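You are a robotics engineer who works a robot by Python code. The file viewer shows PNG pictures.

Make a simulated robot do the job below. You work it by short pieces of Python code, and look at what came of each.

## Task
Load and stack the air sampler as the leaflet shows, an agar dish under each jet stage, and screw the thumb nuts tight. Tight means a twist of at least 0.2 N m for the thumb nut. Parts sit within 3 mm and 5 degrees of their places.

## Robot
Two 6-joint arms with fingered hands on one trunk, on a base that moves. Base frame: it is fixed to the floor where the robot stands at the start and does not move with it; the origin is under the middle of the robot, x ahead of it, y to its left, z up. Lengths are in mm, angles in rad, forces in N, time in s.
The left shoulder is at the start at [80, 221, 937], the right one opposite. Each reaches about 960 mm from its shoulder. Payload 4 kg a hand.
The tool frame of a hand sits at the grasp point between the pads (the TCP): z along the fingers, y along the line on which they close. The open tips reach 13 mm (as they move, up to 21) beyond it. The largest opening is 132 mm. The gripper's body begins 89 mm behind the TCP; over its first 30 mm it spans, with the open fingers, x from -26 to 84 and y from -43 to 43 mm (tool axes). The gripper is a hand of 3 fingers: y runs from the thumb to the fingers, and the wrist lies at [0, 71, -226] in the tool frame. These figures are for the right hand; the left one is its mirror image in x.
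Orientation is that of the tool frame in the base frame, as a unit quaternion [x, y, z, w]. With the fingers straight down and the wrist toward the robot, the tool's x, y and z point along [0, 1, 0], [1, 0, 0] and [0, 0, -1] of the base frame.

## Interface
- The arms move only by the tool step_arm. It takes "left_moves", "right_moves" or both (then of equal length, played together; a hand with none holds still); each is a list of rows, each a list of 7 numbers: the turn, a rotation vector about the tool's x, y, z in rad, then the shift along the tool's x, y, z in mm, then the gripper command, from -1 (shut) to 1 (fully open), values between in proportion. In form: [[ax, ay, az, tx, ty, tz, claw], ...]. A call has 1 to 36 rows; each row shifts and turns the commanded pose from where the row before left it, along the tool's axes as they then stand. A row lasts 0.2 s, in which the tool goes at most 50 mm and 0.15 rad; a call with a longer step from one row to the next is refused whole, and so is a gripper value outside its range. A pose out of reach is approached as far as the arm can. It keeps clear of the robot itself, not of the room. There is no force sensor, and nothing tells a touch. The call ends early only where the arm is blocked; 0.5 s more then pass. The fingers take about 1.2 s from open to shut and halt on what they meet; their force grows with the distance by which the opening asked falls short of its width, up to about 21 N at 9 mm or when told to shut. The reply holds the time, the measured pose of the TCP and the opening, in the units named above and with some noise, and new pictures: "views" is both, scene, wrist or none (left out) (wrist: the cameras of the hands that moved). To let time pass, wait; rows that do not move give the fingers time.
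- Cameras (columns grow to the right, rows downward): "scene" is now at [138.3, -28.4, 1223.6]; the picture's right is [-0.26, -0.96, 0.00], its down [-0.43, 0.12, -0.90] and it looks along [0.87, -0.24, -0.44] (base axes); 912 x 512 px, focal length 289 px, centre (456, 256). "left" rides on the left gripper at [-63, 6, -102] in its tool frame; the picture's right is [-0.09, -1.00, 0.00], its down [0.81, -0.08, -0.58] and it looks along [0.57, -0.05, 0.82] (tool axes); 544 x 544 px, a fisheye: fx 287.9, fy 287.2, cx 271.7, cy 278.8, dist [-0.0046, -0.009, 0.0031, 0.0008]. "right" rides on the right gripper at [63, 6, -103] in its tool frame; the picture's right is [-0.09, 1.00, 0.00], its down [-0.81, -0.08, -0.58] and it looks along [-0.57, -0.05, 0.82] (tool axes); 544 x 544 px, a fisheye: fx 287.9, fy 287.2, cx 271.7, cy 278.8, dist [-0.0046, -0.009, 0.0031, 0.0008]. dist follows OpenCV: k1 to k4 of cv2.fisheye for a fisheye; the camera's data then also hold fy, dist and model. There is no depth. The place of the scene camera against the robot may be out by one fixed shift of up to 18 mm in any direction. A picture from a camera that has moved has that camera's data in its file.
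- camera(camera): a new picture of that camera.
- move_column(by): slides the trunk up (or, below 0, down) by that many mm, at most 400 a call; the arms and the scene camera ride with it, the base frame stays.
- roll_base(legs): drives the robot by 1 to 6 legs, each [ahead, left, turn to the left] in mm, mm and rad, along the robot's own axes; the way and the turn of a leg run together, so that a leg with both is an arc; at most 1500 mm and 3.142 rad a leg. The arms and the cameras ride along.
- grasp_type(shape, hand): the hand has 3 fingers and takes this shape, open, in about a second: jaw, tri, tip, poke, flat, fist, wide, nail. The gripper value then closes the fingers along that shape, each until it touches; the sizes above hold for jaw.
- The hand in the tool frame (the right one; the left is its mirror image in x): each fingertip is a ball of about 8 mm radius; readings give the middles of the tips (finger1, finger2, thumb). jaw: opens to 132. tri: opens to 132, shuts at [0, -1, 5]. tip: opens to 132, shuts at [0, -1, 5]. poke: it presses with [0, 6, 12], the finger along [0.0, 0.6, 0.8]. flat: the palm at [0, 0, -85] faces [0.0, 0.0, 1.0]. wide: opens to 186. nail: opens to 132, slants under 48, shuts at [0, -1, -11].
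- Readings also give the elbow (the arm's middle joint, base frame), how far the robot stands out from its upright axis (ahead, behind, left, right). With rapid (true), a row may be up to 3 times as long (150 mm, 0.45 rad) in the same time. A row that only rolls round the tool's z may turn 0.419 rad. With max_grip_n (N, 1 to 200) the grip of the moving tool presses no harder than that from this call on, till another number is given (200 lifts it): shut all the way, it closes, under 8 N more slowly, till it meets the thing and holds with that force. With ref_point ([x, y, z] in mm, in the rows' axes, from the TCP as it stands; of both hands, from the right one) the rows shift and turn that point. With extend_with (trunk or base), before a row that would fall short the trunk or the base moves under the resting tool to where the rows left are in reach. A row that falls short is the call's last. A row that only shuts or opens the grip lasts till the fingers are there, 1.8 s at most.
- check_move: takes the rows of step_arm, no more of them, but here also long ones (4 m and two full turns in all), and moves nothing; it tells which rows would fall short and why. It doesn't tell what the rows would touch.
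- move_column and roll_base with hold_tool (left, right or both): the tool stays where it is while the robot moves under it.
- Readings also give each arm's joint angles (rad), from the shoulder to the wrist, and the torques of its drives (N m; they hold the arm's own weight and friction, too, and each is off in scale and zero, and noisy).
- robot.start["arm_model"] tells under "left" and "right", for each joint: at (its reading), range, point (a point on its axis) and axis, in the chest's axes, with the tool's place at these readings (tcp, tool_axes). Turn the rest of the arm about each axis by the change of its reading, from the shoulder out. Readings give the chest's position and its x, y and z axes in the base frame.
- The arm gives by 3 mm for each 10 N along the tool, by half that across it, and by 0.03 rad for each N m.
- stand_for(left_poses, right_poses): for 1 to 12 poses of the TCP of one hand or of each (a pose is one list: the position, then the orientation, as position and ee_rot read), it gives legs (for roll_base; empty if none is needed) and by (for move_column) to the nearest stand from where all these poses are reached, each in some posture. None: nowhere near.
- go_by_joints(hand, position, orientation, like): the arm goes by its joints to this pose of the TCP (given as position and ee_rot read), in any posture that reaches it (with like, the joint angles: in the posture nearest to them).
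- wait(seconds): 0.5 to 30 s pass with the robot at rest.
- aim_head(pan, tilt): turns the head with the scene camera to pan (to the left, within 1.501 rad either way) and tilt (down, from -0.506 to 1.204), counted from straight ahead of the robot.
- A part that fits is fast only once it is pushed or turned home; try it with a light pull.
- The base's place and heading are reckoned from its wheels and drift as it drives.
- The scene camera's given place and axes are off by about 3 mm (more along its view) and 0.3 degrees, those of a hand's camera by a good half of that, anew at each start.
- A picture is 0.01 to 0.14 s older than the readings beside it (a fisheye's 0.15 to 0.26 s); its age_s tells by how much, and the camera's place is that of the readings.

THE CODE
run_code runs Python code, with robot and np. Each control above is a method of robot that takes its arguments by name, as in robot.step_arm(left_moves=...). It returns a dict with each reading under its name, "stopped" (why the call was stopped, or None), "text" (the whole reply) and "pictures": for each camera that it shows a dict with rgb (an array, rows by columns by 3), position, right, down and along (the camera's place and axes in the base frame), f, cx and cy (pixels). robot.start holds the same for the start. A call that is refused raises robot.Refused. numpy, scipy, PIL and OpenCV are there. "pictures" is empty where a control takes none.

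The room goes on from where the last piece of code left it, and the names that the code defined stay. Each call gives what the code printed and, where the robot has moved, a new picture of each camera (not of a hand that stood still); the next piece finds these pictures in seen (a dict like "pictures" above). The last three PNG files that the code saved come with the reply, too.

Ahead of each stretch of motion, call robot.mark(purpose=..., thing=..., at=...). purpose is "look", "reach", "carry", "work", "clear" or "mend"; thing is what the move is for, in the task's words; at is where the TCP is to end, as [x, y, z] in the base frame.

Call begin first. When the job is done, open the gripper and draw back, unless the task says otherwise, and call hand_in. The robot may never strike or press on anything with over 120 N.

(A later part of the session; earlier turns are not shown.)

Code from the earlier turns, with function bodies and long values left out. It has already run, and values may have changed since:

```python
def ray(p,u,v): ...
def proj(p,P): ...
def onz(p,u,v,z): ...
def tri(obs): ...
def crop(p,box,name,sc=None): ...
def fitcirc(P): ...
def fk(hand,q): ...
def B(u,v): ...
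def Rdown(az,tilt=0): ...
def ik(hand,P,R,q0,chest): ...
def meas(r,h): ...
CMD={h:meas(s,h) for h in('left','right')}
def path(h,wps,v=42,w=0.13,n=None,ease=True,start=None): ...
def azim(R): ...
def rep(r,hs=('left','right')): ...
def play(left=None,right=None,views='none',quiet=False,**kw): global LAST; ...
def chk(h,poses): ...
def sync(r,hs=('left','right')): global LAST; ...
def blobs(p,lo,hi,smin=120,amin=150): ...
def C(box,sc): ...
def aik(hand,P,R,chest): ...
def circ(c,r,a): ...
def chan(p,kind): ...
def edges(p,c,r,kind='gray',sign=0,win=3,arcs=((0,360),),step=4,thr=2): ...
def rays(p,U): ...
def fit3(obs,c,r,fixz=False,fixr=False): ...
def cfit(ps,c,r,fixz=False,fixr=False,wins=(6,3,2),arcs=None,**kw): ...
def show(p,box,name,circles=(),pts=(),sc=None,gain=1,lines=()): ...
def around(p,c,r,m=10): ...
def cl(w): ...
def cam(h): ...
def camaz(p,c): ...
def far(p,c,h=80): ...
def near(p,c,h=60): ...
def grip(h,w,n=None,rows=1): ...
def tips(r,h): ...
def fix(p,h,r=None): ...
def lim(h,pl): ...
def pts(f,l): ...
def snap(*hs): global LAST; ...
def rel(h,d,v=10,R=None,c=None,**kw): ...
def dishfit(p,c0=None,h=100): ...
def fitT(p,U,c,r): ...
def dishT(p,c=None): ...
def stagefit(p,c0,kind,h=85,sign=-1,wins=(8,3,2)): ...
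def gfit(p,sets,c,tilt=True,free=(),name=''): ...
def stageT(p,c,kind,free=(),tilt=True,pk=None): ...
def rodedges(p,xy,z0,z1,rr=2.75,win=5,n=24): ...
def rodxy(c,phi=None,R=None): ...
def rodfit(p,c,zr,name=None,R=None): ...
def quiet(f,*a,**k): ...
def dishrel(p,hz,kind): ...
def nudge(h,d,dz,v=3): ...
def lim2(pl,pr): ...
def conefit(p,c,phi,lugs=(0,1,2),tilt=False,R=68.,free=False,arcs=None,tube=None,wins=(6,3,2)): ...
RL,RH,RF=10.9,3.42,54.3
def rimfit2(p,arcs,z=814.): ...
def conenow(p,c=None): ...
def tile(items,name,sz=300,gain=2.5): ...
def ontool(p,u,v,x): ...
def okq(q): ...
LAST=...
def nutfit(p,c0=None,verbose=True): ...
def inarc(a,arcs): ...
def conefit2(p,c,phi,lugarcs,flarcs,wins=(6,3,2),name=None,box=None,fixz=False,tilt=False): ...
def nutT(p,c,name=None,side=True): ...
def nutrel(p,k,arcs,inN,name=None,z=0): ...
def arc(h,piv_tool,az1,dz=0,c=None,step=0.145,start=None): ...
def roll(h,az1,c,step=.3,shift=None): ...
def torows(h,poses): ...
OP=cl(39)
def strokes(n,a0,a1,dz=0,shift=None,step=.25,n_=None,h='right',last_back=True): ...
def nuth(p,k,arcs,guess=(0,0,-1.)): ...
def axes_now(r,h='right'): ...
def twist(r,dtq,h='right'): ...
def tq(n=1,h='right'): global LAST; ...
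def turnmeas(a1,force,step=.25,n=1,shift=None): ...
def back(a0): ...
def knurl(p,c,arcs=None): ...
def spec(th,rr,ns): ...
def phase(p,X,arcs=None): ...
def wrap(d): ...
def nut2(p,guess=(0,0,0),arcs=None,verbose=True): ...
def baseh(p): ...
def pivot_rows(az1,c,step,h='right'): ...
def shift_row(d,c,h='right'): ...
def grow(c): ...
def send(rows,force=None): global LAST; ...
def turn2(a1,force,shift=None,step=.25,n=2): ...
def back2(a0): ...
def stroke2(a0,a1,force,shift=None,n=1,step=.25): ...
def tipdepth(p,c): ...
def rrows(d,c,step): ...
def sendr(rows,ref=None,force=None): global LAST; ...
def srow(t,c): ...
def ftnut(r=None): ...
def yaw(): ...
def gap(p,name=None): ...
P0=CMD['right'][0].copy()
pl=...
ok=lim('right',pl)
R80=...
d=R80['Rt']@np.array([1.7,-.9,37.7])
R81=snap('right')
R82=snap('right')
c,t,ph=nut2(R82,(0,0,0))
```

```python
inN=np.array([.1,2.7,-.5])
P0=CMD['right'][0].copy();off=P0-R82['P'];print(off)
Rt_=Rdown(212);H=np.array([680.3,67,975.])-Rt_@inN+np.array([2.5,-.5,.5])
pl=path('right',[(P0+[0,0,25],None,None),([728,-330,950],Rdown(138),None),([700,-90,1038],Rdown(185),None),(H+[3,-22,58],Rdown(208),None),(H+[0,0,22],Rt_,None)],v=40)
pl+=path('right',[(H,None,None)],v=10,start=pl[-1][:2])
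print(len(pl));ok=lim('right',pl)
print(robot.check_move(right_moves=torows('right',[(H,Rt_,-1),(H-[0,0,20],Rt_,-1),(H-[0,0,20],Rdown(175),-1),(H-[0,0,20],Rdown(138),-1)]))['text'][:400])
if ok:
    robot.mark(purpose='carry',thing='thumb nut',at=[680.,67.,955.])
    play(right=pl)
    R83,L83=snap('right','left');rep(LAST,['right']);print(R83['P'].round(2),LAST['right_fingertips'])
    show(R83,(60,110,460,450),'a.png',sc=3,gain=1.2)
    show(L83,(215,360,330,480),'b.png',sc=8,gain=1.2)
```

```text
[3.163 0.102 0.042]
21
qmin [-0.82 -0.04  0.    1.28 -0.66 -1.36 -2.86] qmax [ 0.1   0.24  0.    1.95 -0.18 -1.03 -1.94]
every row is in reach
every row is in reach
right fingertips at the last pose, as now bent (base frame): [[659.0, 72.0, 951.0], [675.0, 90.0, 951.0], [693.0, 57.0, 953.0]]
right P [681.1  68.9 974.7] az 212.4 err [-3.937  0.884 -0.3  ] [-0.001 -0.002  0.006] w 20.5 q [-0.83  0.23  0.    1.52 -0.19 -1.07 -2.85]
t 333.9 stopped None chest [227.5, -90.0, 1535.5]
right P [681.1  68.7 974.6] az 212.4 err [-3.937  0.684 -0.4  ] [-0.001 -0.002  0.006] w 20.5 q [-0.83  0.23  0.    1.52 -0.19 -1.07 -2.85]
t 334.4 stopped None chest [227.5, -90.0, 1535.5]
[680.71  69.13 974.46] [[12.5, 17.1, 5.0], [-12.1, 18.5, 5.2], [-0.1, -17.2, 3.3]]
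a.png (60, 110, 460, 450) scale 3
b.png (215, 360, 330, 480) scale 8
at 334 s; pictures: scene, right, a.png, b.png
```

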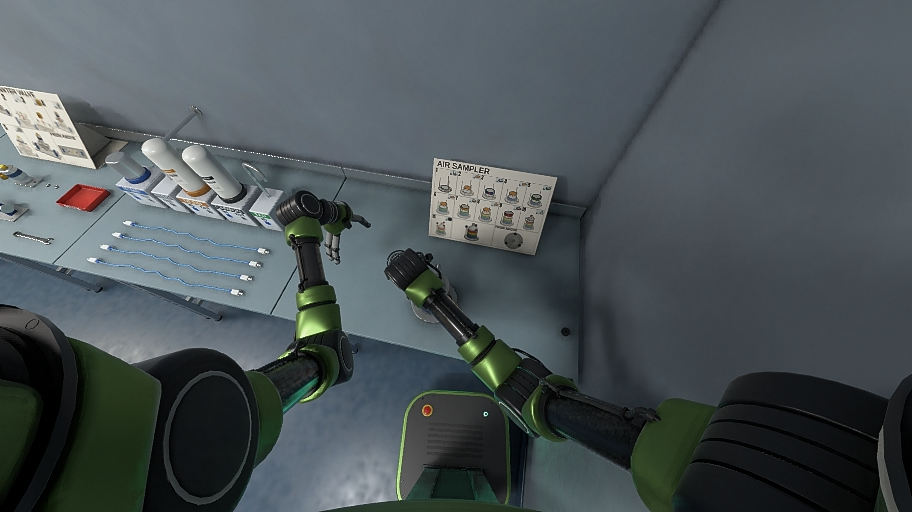

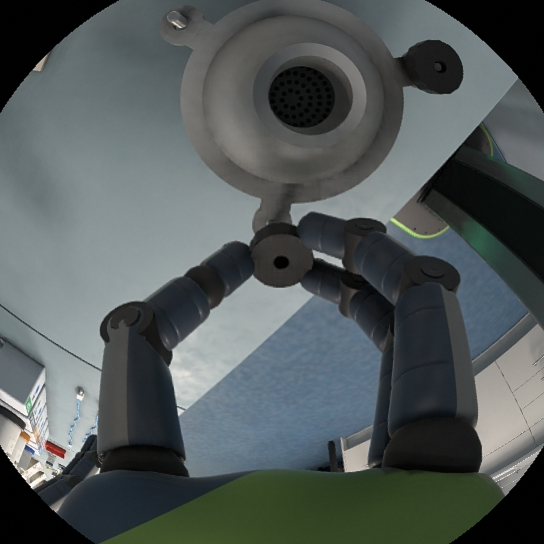

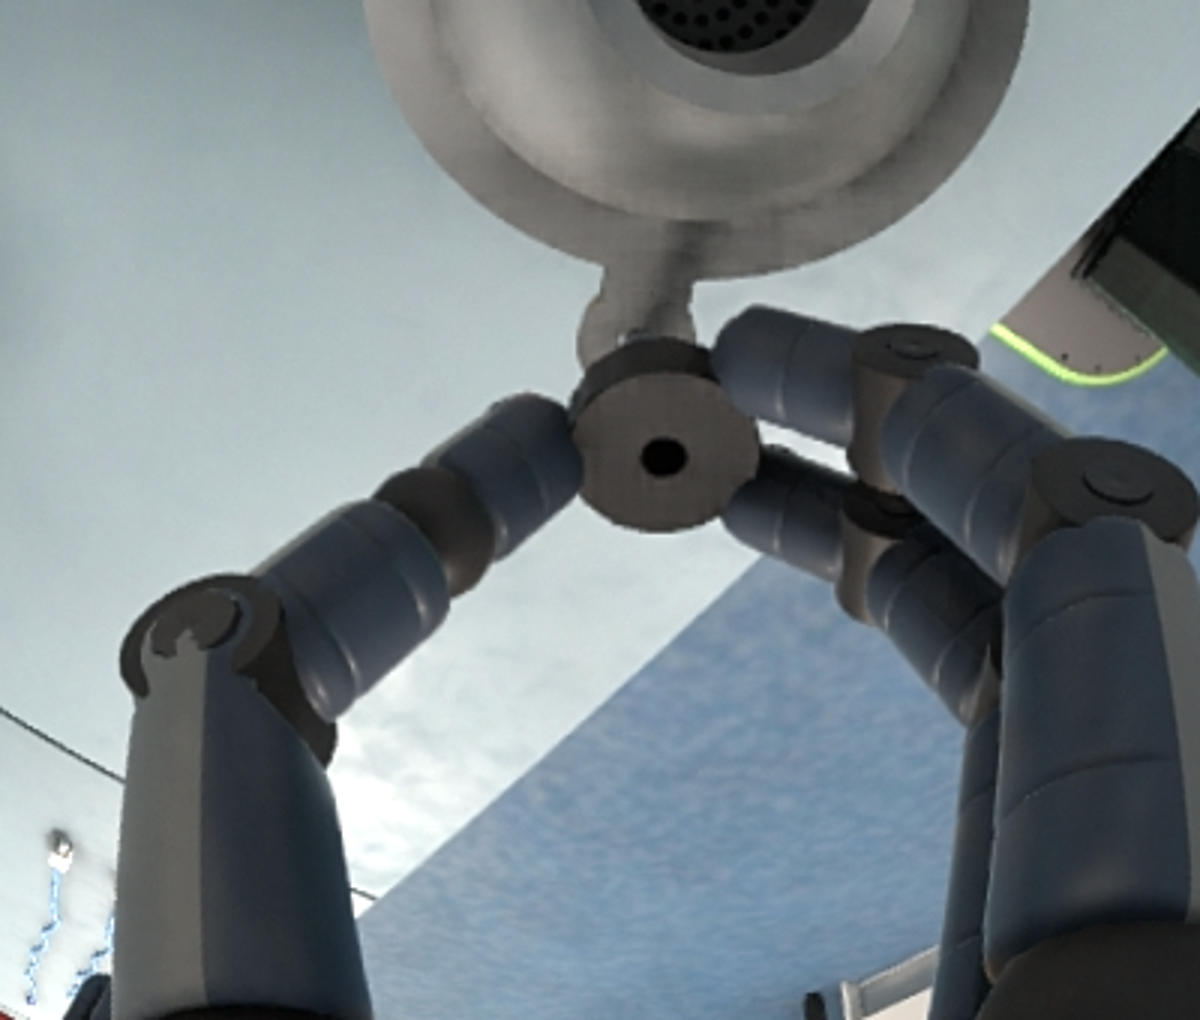

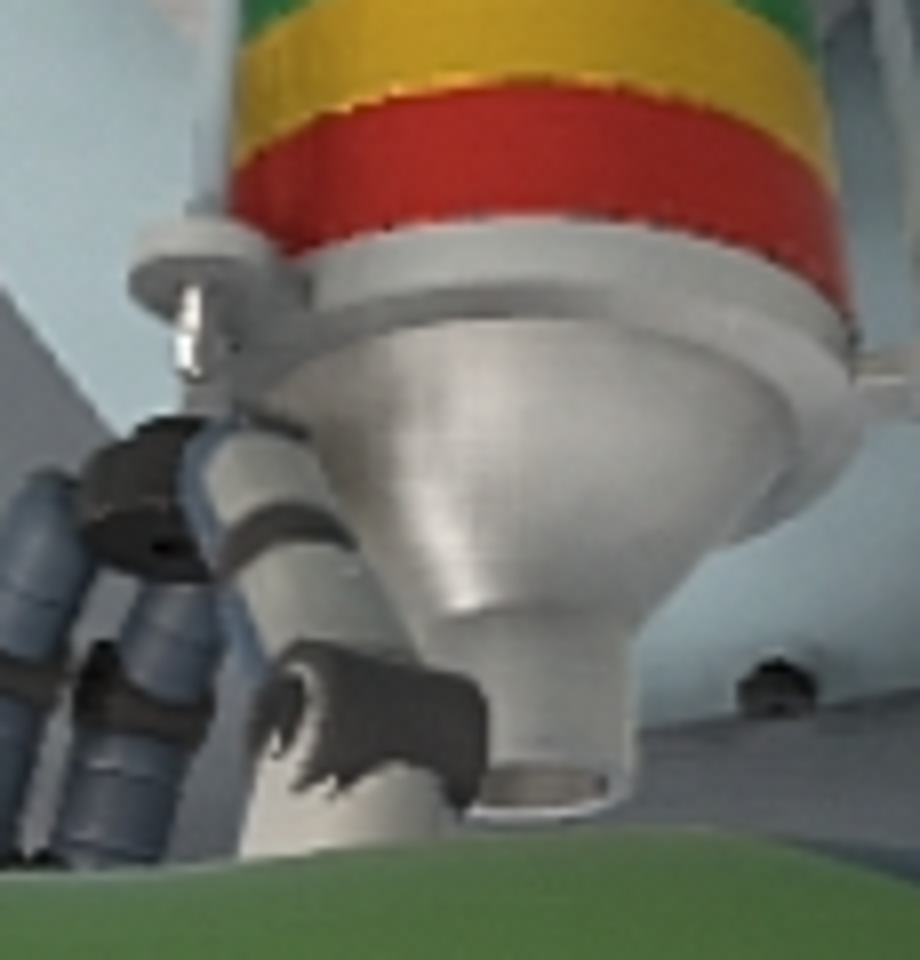

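```python
ARC_L=({0:[(-100,75)],1:[(-10,35),(195,235)]},[(5,95),(125,205),(250,275),(325,335)])
def relL(p,inN,name=None,c0=(701.3,2.3,936.5),phi=-11.9,arcs=None,k=1,box=(140,0,480,310)):
    c=nutfit(p,p['P']+p['Rt']@inN,False);O=np.array(p['position'])
    x,Hs=conefit2(p,c0,np.radians(phi),*(arcs or ARC_L),name=name,box=box)
    d=c-O;cz=O+d*((p['P'][2]-inN[2]-O[2])/d[2])
    print('nut fit-lug',(c-Hs[k]).round(2),' at grip height',(cz-Hs[k]).round(2),'inTool',(p['Rt'].T@(c-p['P'])).round(2));return c,x,Hs
c,x,Hs=relL(R83,inN,'a.png');print([h.round(2) for h in Hs])
a=camaz(R83,c);c2,t2,_=nut2(R83,inN,arcs=((a+120,a+235),(a-60,a+20)))
cR,tR,_=nut2(R83,R83['Rt'].T@(Hs[2]+[0,0,16]-R83['P']),arcs=((130,330),))
print('nutR - lugR',(cR-Hs[2]).round(2))
show(R83,(220,180,340,300),'b.png',sc=8,circles=[(c,13.55),(c,3.15),(c-[0,0,16],13.55),(Hs[1],RL),(Hs[1],3.)],gain=1.5)
show(L83,(215,370,275,445),'c.png',sc=13,circles=[(c,13.55),(c,3.15),(c-[0,0,16],13.55),(Hs[1],RL),(Hs[1]+[0,0,12.5],2.)],gain=1.5)
```

```text
cone [702.95   6.31 935.56] phi -11.82 tilt [0. 0.] res 0.05 129
a.png (140, 0, 480, 310) scale 3
nut fit-lug [-3.51 -1.39 37.31]  at grip height [-2.86 -2.5  39.4 ] inTool [-1.68  1.89  1.58]
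[array([769.51,  -7.62, 935.56]), array([681.73,  70.92, 935.56]), array([657.61, -44.36, 935.56]), array([702.95,   6.31, 935.56])]
t 334 nut [679.75  67.08 976.53] inTool [ 1.23  1.9  -2.07] phase 17.3 amp 0.032 79
t 334 nut [656.67 -45.57 951.35] inTool [83.87 81.82 23.21] phase 18.0 amp 0.104 100
nutR - lugR [-0.94 -1.2  15.79]
b.png (220, 180, 340, 300) scale 8
c.png (215, 370, 275, 445) scale 13
at 334 s; pictures: a.png, b.png, c.png
```

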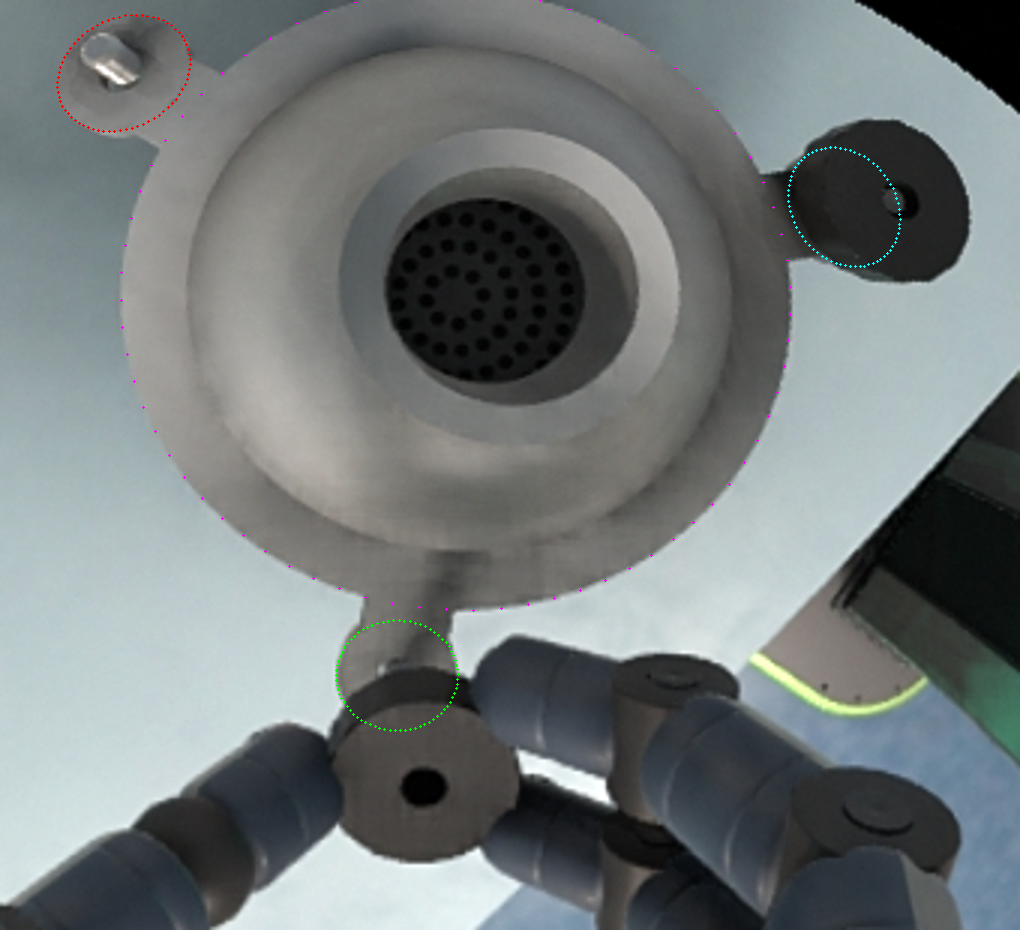

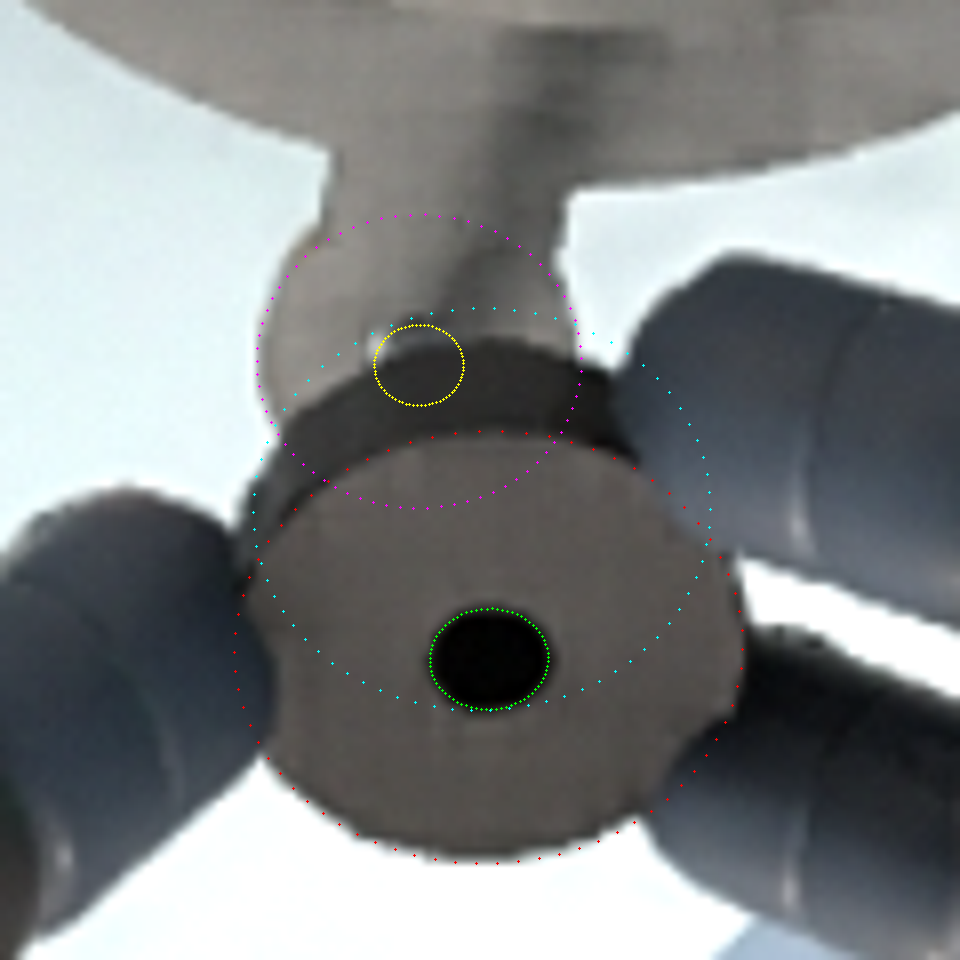

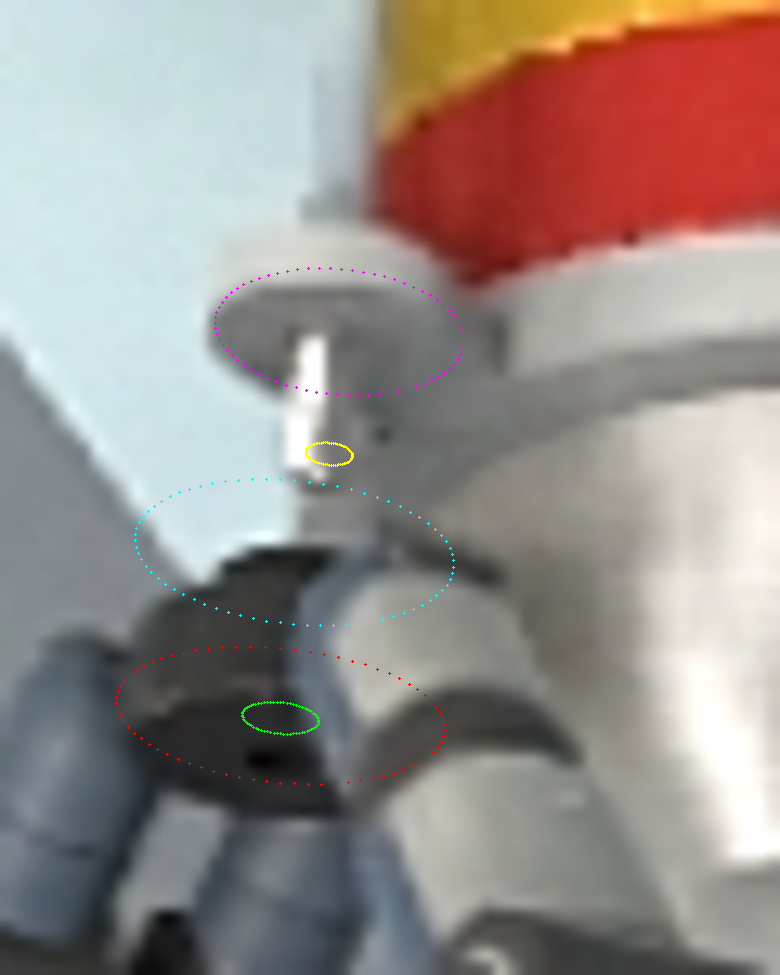

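```python
Ls=[fix(cam('left'),'left') for i in range(4)];Lm=dict(Ls[0]);Lm['rgb']=np.mean([p['rgb'] for p in Ls+[L83]],0)
O=np.array(Lm['position']);bear=lambda P:np.arctan2(P[1]-O[1],P[0]-O[0]);D=np.linalg.norm(Hs[1][:2]-O[:2])
for z0,z1 in((825,860),(860,890),(890,915),(939,946)):
    b,w,_=rodedges(Lm,Hs[1][:2],z0,z1,win=3,n=12);print(z0,z1,'rod lat %.2f w %.1f'%((b-bear(Hs[1]))*D,w))
g=Lm['rgb'].mean(2);sub=g[425:432,231:240];print(sub.round(0).astype(int))
w=np.clip(np.median(sub[2:5])-sub[2:5,2:7]-3,0,None);vv,uu=np.mgrid[427:430,233:238];uh=(w*uu).sum()/w.sum();vh=(w*vv).sum()/w.sum();print(uh,vh)
Ph=onz(Lm,uh,vh,975);print('hole lat %.2f'%((bear(Ph)-bear(Hs[1]))*D))
u,v=proj(R83,c)[0];X,e=tri([(R83,u,v),(Lm,uh,vh)]);print(X-Hs[1],e)
# lug left edge, lateral
for zz in (935.6,):
    U=edges(Lm,Hs[1]-[0,0,2],RL,arcs=((135,160),),win=3,step=4,sign=1);print('lug left edge lat',[round((bear(onz(Lm,a_,b_,934))-bear(Hs[1]))*D,1) for a_,b_ in U],RL)
show(Lm,(215,320,275,445),'c.png',sc=9,lines=[(Hs[1]*[1,1,0]+[0,0,815],Hs[1]+[0,0,45])],gain=1.3)
```

```text
825 860 rod lat -1.95 w 5.0
860 890 rod lat -1.65 w 5.4
890 915 rod lat 2.35 w 4.2
939 946 rod lat -2.35 w 4.2
[[29 28 28 30 30 28 29 49 72]
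 [28 28 28 29 31 31 30 42 67]
 [28 28 27 21 19 19 21 28 53]
 [27 27 25  5  3 11 18 20 36]
 [26 27 28 26 19 18 22 24 35]
 [23 24 26 29 30 33 33 32 30]
 [36 26 23 26 30 31 32 30 28]]
235.1761858664086 427.9912875121009
hole lat -2.93
[-3.734 -2.391 40.355] [array([1.8, 2.2]), array([ 1. , -0.4])]
lug left edge lat [np.float64(-9.7), np.float64(-10.2), np.float64(-10.7), np.float64(-11.3), np.float64(-11.5), np.float64(-11.6), np.float64(-11.6)] 10.9
c.png (215, 320, 275, 445) scale 9
at 334 s; pictures: c.png
```

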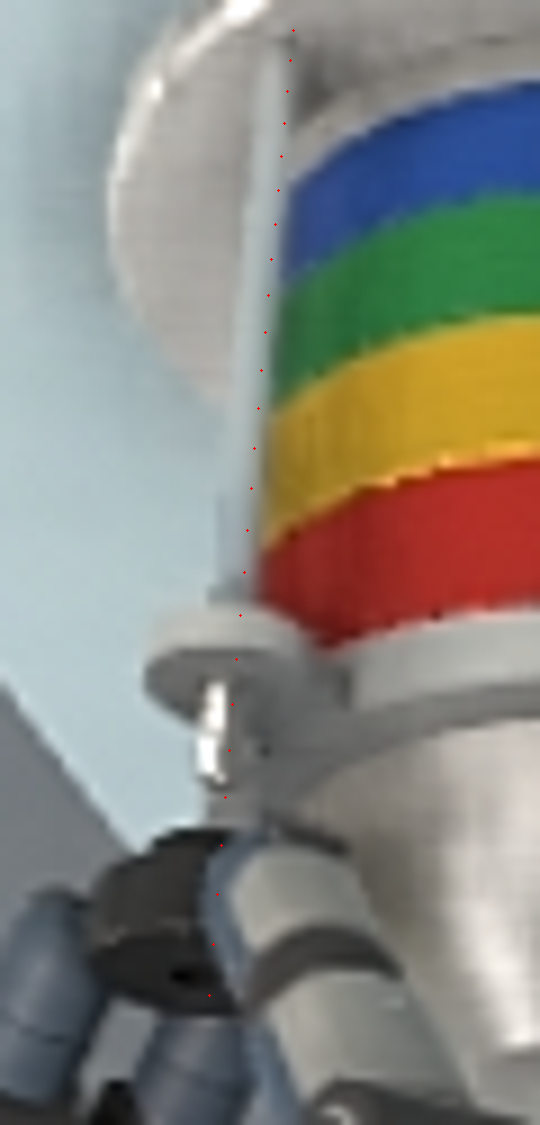

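```python
CMD['right']=(meas(LAST,'right')[0],CMD['right'][1])
inN=np.array([-.8,1.9,.4])
robot.mark(purpose='carry',thing='thumb nut',at=[684.,70.6,955.])
nudge('right',(2.9,1.9),-7.5,v=4)
def leftlat(Lp,Hs,k,zn,zr=((850,890),),box=None):
    O=np.array(Lp['position']);bear=lambda P:np.arctan2(P[1]-O[1],P[0]-O[0]);D=np.linalg.norm(Hs[k][:2]-O[:2])
    rl=np.mean([(rodedges(Lp,Hs[k][:2],z0,z1,win=3,n=12)[0]-bear(Hs[k]))*D for z0,z1 in zr])
    u,v=proj(Lp,Hs[k]+[0,0,zn])[0];g=Lp['rgb'].mean(2);u0,v0=int(round(u-1)),int(round(v+1.5))
    from scipy.ndimage import gaussian_filter
    s=gaussian_filter(g,.6)[v0-3:v0+4,u0-4:u0+5];j,i=np.unravel_index(s.argmin(),s.shape);v1,u1=v0-3+j,u0-4+i
    sub=g[v1-1:v1+2,u1-2:u1+3];w=np.clip(np.median(g[v1-2:v1+3,u1-3:u1+4])-sub-3,0,None);vv,uu=np.mgrid[v1-1:v1+2,u1-2:u1+3]
    uh=(w*uu).sum()/w.sum();vh=(w*vv).sum()/w.sum();hl=(bear(onz(Lp,uh,vh,Hs[k][2]+zn))-bear(Hs[k]))*D
    print('left: rod %.2f hole %.2f (%.1f,%.1f) diff %.2f along az %.0f'%(rl,hl,uh,vh,hl-rl,(np.degrees(bear(Hs[k]))+90)%360));return hl-rl
def lavg(n=4):
    Ls=[fix(cam('left'),'left') for i in range(n)];Lm=dict(Ls[0]);Lm['rgb']=np.mean([p['rgb'] for p in Ls],0);return Lm
R84=snap('right');L84=lavg()
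c,x,Hs=relL(R84,inN,c0=x[:3]);leftlat(L84,Hs,1,32)
show(R84,(220,180,340,300),'b.png',sc=8,circles=[(c,13.55),(c,3.15),(c-[0,0,12],13.55),(Hs[1],RL),(Hs[1],3.)],gain=1.5)
show(L84,(215,370,275,445),'c.png',sc=12,gain=1.5)
```

```text
right P [684.   69.8 968.6] az 212.4 err [ 0.  -0.8  1.5] [-0.001 -0.002  0.006] w 20.5 q [-0.83  0.24  0.    1.49 -0.19 -1.05 -2.85]
t 335.5 stopped None chest [227.4, -90.1, 1535.5]
cone [701.27   5.75 936.48] phi -11.78 tilt [0. 0.] res 0.05 129
nut fit-lug [ 0.12  0.04 30.92]  at grip height [ 0.36 -0.37 31.7 ] inTool [-1.4   1.92  1.17]
left: rod -0.55 hole 0.54 (238.0,421.5) diff 1.09 along az 328
b.png (220, 180, 340, 300) scale 8
c.png (215, 370, 275, 445) scale 12
at 336 s; pictures: scene, right, b.png, c.png
```

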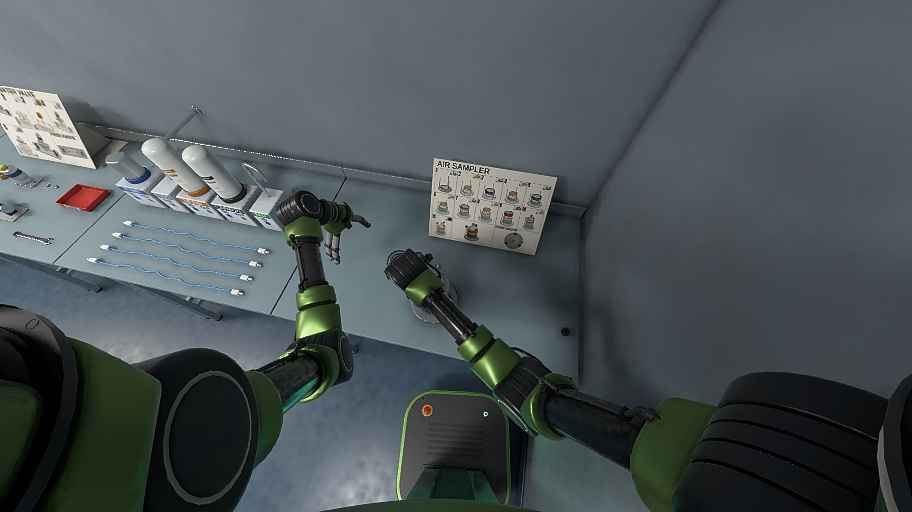

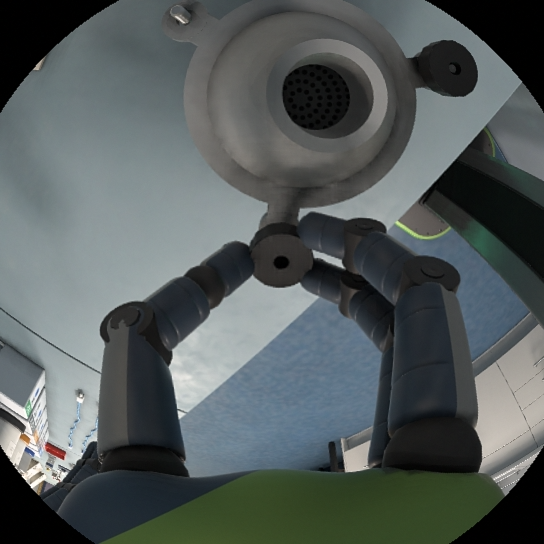

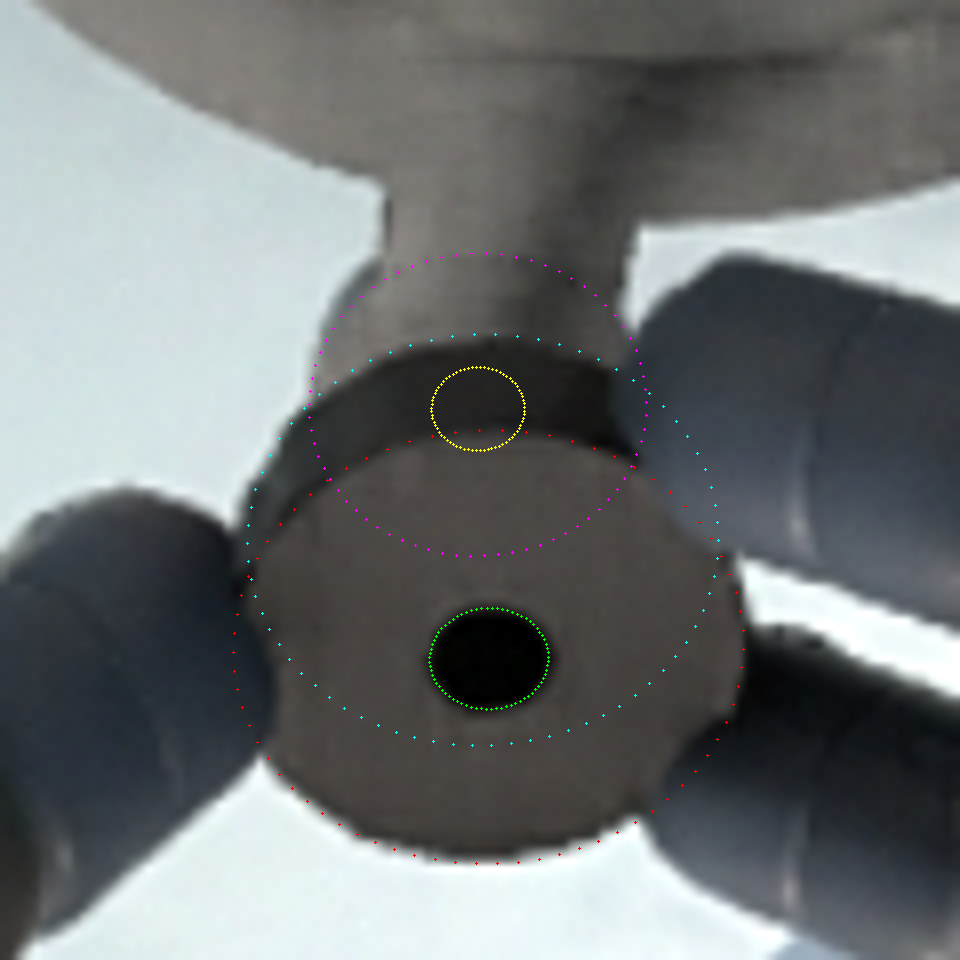

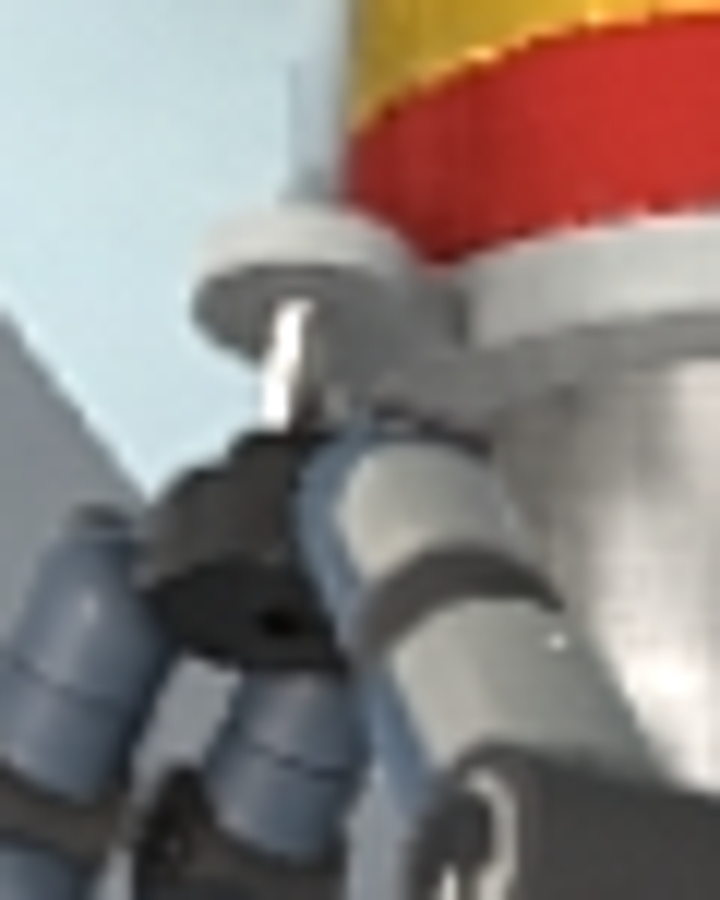

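```python
tq0=np.array(LAST['right_joint torques'])
nudge('right',(-.3,.35),-6.5,v=2.5)
R85=snap('right');L85=lavg(2)
c,x,Hs=relL(R85,inN,c0=x[:3]);leftlat(L85,Hs,1,25.5);print(tq0,LAST['right_joint torques'],LAST['right_fingertips'])
show(R85,(220,180,340,300),'b.png',sc=8,circles=[(c,13.55),(c,3.15),(c-[0,0,12],13.55)],gain=1.5)
show(L85,(215,370,275,445),'c.png',sc=12,gain=1.5)
```

```text
right P [683.1  69.9 962.9] az 212.4 err [-0.6  -1.05  2.3 ] [ 0.002 -0.001  0.006] w 20.7 q [-0.83  0.24  0.    1.47 -0.19 -1.03 -2.84]
t 337.1 stopped None chest [227.2, -89.9, 1535.4]
cone [701.91   4.54 935.65] phi -13.95 tilt [0. 0.] res 0.05 114
nut fit-lug [-2.19 -1.11 25.85]  at grip height [-2.34 -0.86 25.37] inTool [-0.73  1.87 -0.08]
left: rod -3.30 hole -3.17 (237.7,416.3) diff 0.13 along az 329
[-1.59 14.54  0.57  6.86 -0.04  0.51 -0.11] [-1.03, 14.9, 0.4, 6.51, -0.3, 0.6, -0.2] [[12.5, 17.1, 5.0], [-12.1, 18.5, 5.2], [-0.1, -17.2, 3.3]]
b.png (220, 180, 340, 300) scale 8
c.png (215, 370, 275, 445) scale 12
at 338 s; pictures: scene, right, b.png, c.png
```

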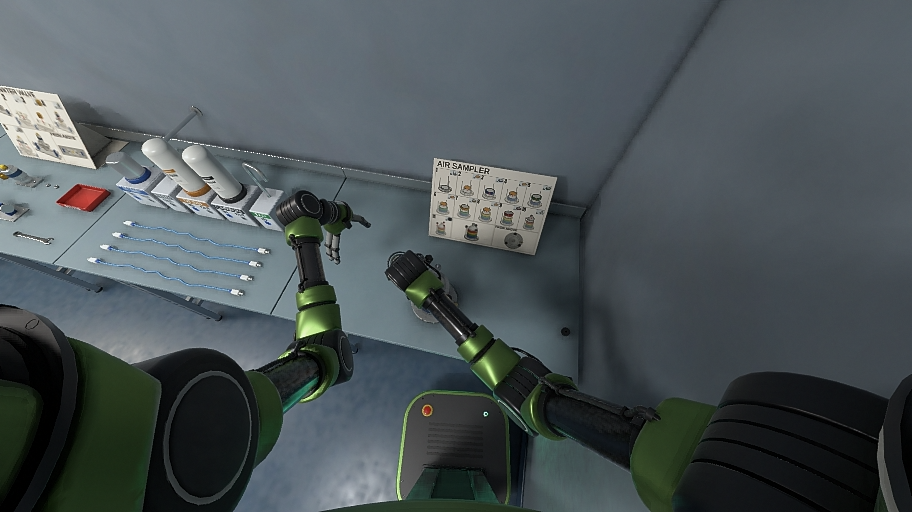

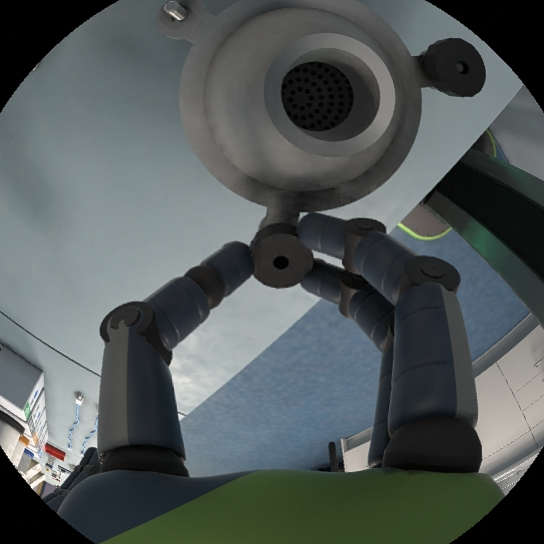

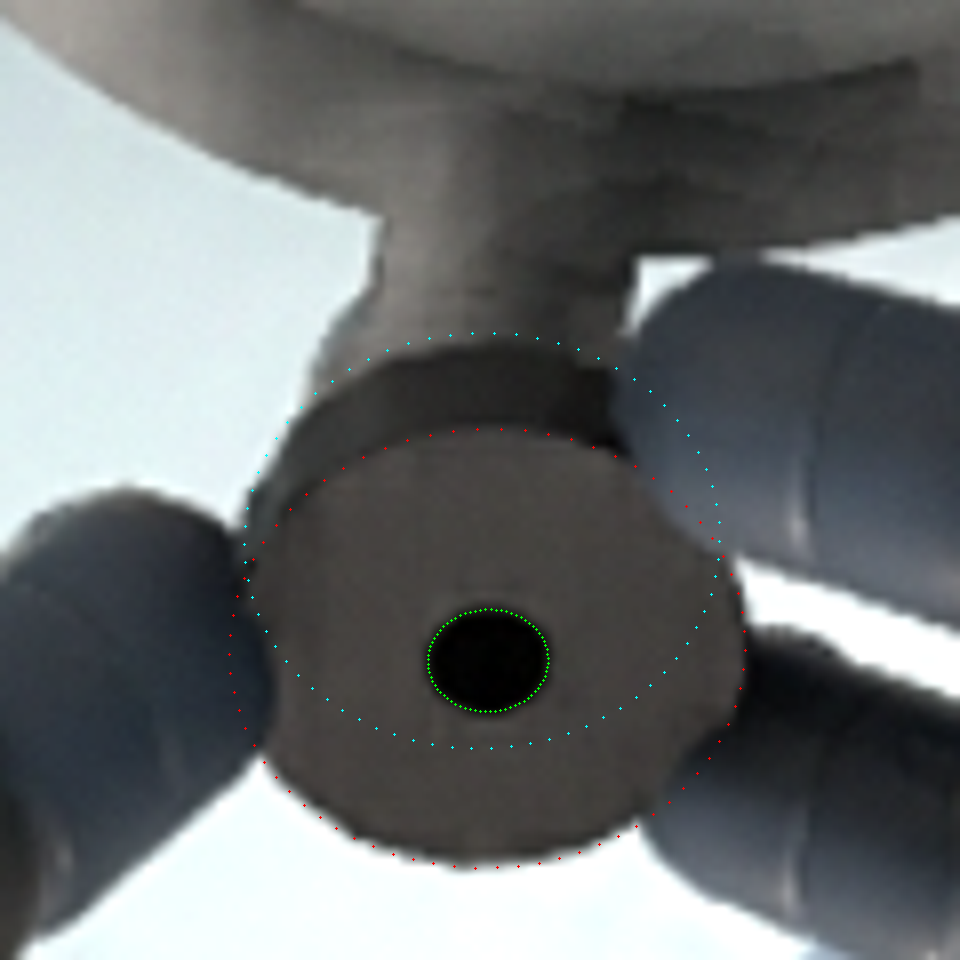

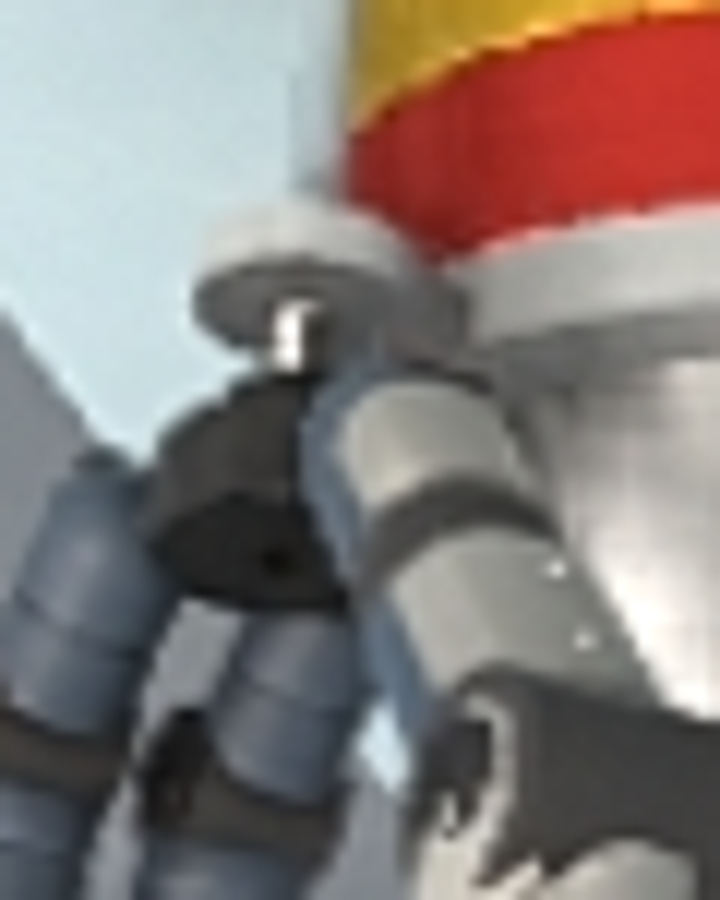

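```python
def flfit(p,c0,arcs):
    return quiet(cfit,[p],c0,RF,kind='gray',sign=0,fixr=True,wins=(6,3,2),arcs=[arcs],step=2)[0]
def hL(p,inN):
    cc=flfit(p,x[:3],ARC_L[1]);c=nutfit(p,p['P']+p['Rt']@inN,False);l=rodxy(cc,np.radians(-11.8))[1]
    print('cone',cc.round(2),'nut-lug',(c-[*l,cc[2]]).round(2),'inTool',(p['Rt'].T@(c-p['P'])).round(2),'P-lug z %.2f'%(p['P'][2]-cc[2]));return c,cc
hL(R84,inN);hL(R85,inN)
nudge('right',(-.1,.3),-6.3,v=2.5)
R86=snap('right');L86=lavg(2);c,cc=hL(R86,inN);print(LAST['right_joint torques'])
show(R86,(220,180,340,300),'b.png',sc=8,circles=[(c,13.55),(c,3.15),(c-[0,0,12],13.55)],gain=1.5)
show(L86,(215,370,275,445),'c.png',sc=12,gain=1.5)
```

```text
cone [701.27   5.73 936.51] nut-lug [ 0.09  0.05 30.89] inTool [-1.4   1.92  1.17] P-lug z 32.06
cone [701.92   4.54 935.65] nut-lug [ 0.24 -0.36 25.84] inTool [-0.73  1.87 -0.08] P-lug z 25.77
right P [683.3  70.5 956.5] az 212.4 err [-0.3  -0.75  2.2 ] [-0.001 -0.002  0.006] w 19.8 q [-0.83  0.24  0.    1.45 -0.2  -1.02 -2.84]
t 338.7 stopped None chest [226.2, -88.3, 1534.0]
cone [701.69   5.49 935.98] nut-lug [-0.84  0.42 18.8 ] inTool [-1.46  1.72  0.81] P-lug z 19.62
[-0.27, 14.94, 0.54, 6.29, -0.6, 0.71, -0.35]
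b.png (220, 180, 340, 300) scale 8
c.png (215, 370, 275, 445) scale 12
at 339 s; pictures: scene, right, b.png, c.png
```

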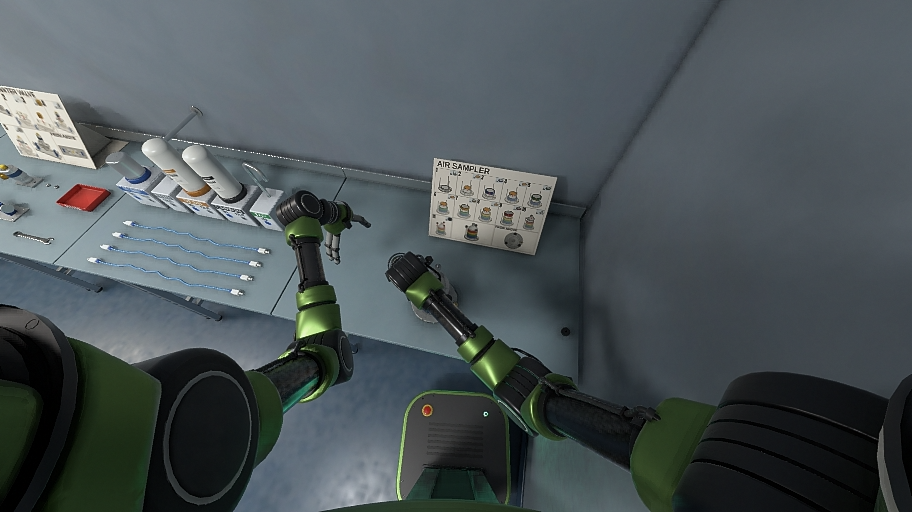

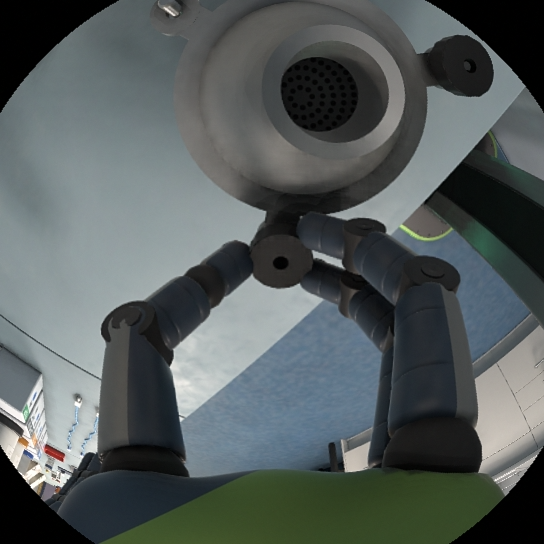

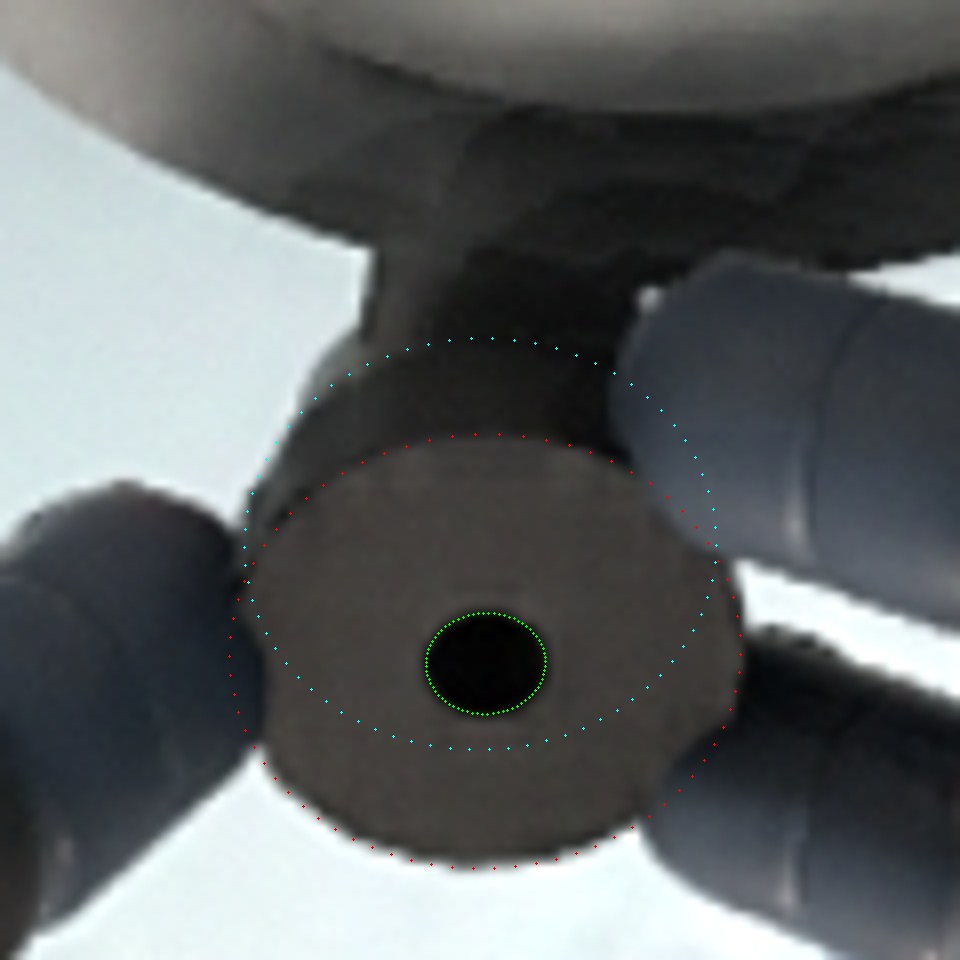

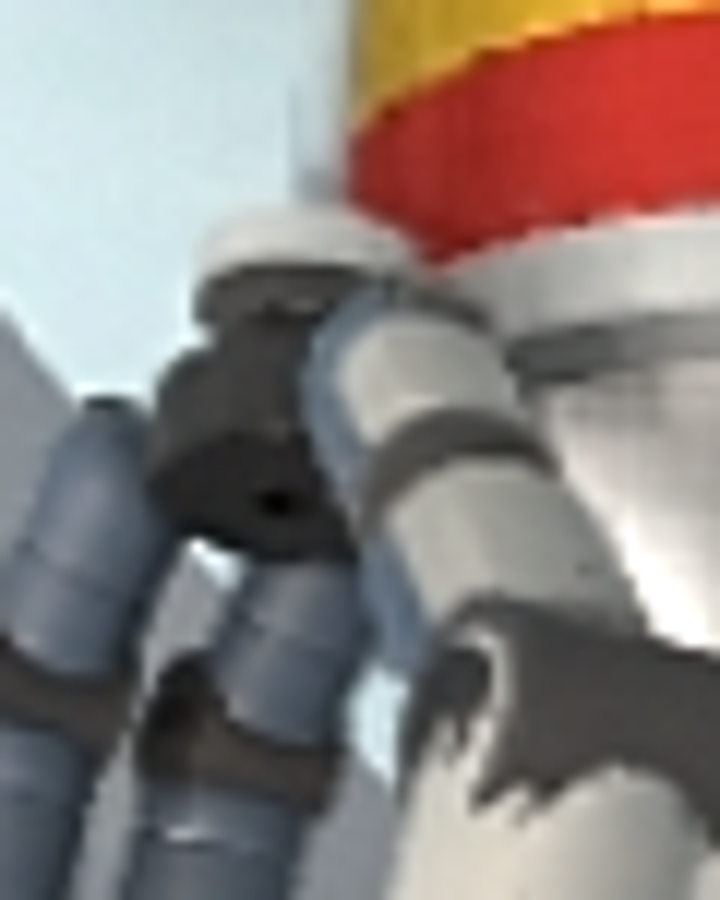

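```python
robot.mark(purpose='work',thing='thumb nut',at=[683.,70.5,955.])
sendr(srow([-.6,0,.7],-1)+rrows(139-yaw(),-1,.22),ref=(-1.,2.))
Ra=fix(cam('right'),'right');print(LAST['right_joint torques']);rep(LAST,['right'])
sendr(grow(OP)+rrows(215-yaw(),OP,.33),ref=(-1.,2.))
R87=snap('right');L87=lavg(2);rep(LAST,['right']);print(LAST['right_joint torques'])
c,t,ph=nut2(R87,(-1,2,1));hL(R87,t)
show(R87,(220,180,340,300),'b.png',sc=7,circles=[(c,13.55),(c,3.15)],gain=1.5)
show(L87,(215,370,275,445),'c.png',sc=10,gain=1.5)
show(Ra,(0,0,544,544),'a.png',sc=2,gain=1.2)
```

```text
[-3.43, 17.99, 0.52, 5.79, 0.2, 0.42, 0.15]
right P [683.8  67.9 954.7] az 139.2 err [0. 0. 0.] [-0.003 -0.008  0.003] w 19.1 q [-0.93  0.43  0.    1.17 -0.71 -1.63 -1.54]
t 341.3 stopped None chest [226.7, -88.8, 1534.0]
right P [682.6  70.9 955.3] az 215.3 err [ 0.1 -0.3  0. ] [-0.003 -0.001  0.006] w 38.2 q [-0.82  0.24  0.    1.45 -0.16 -1.   -2.91]
t 344.5 stopped None chest [226.8, -88.3, 1534.6]
[-1.62, 14.52, 0.54, 6.8, -0.1, 0.43, -0.08]
t 344 nut [680.74  71.07 954.65] inTool [-0.11  2.53 -0.39] phase 15.6 amp 0.088 95
cone [702.68   6.32 935.74] nut-lug [-0.76  0.21 18.89] inTool [-0.2   2.54 -0.38] P-lug z 18.52
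b.png (220, 180, 340, 300) scale 7
c.png (215, 370, 275, 445) scale 10
a.png (0, 0, 544, 544) scale 2
at 344 s; pictures: scene, right, b.png, c.png, a.png
```

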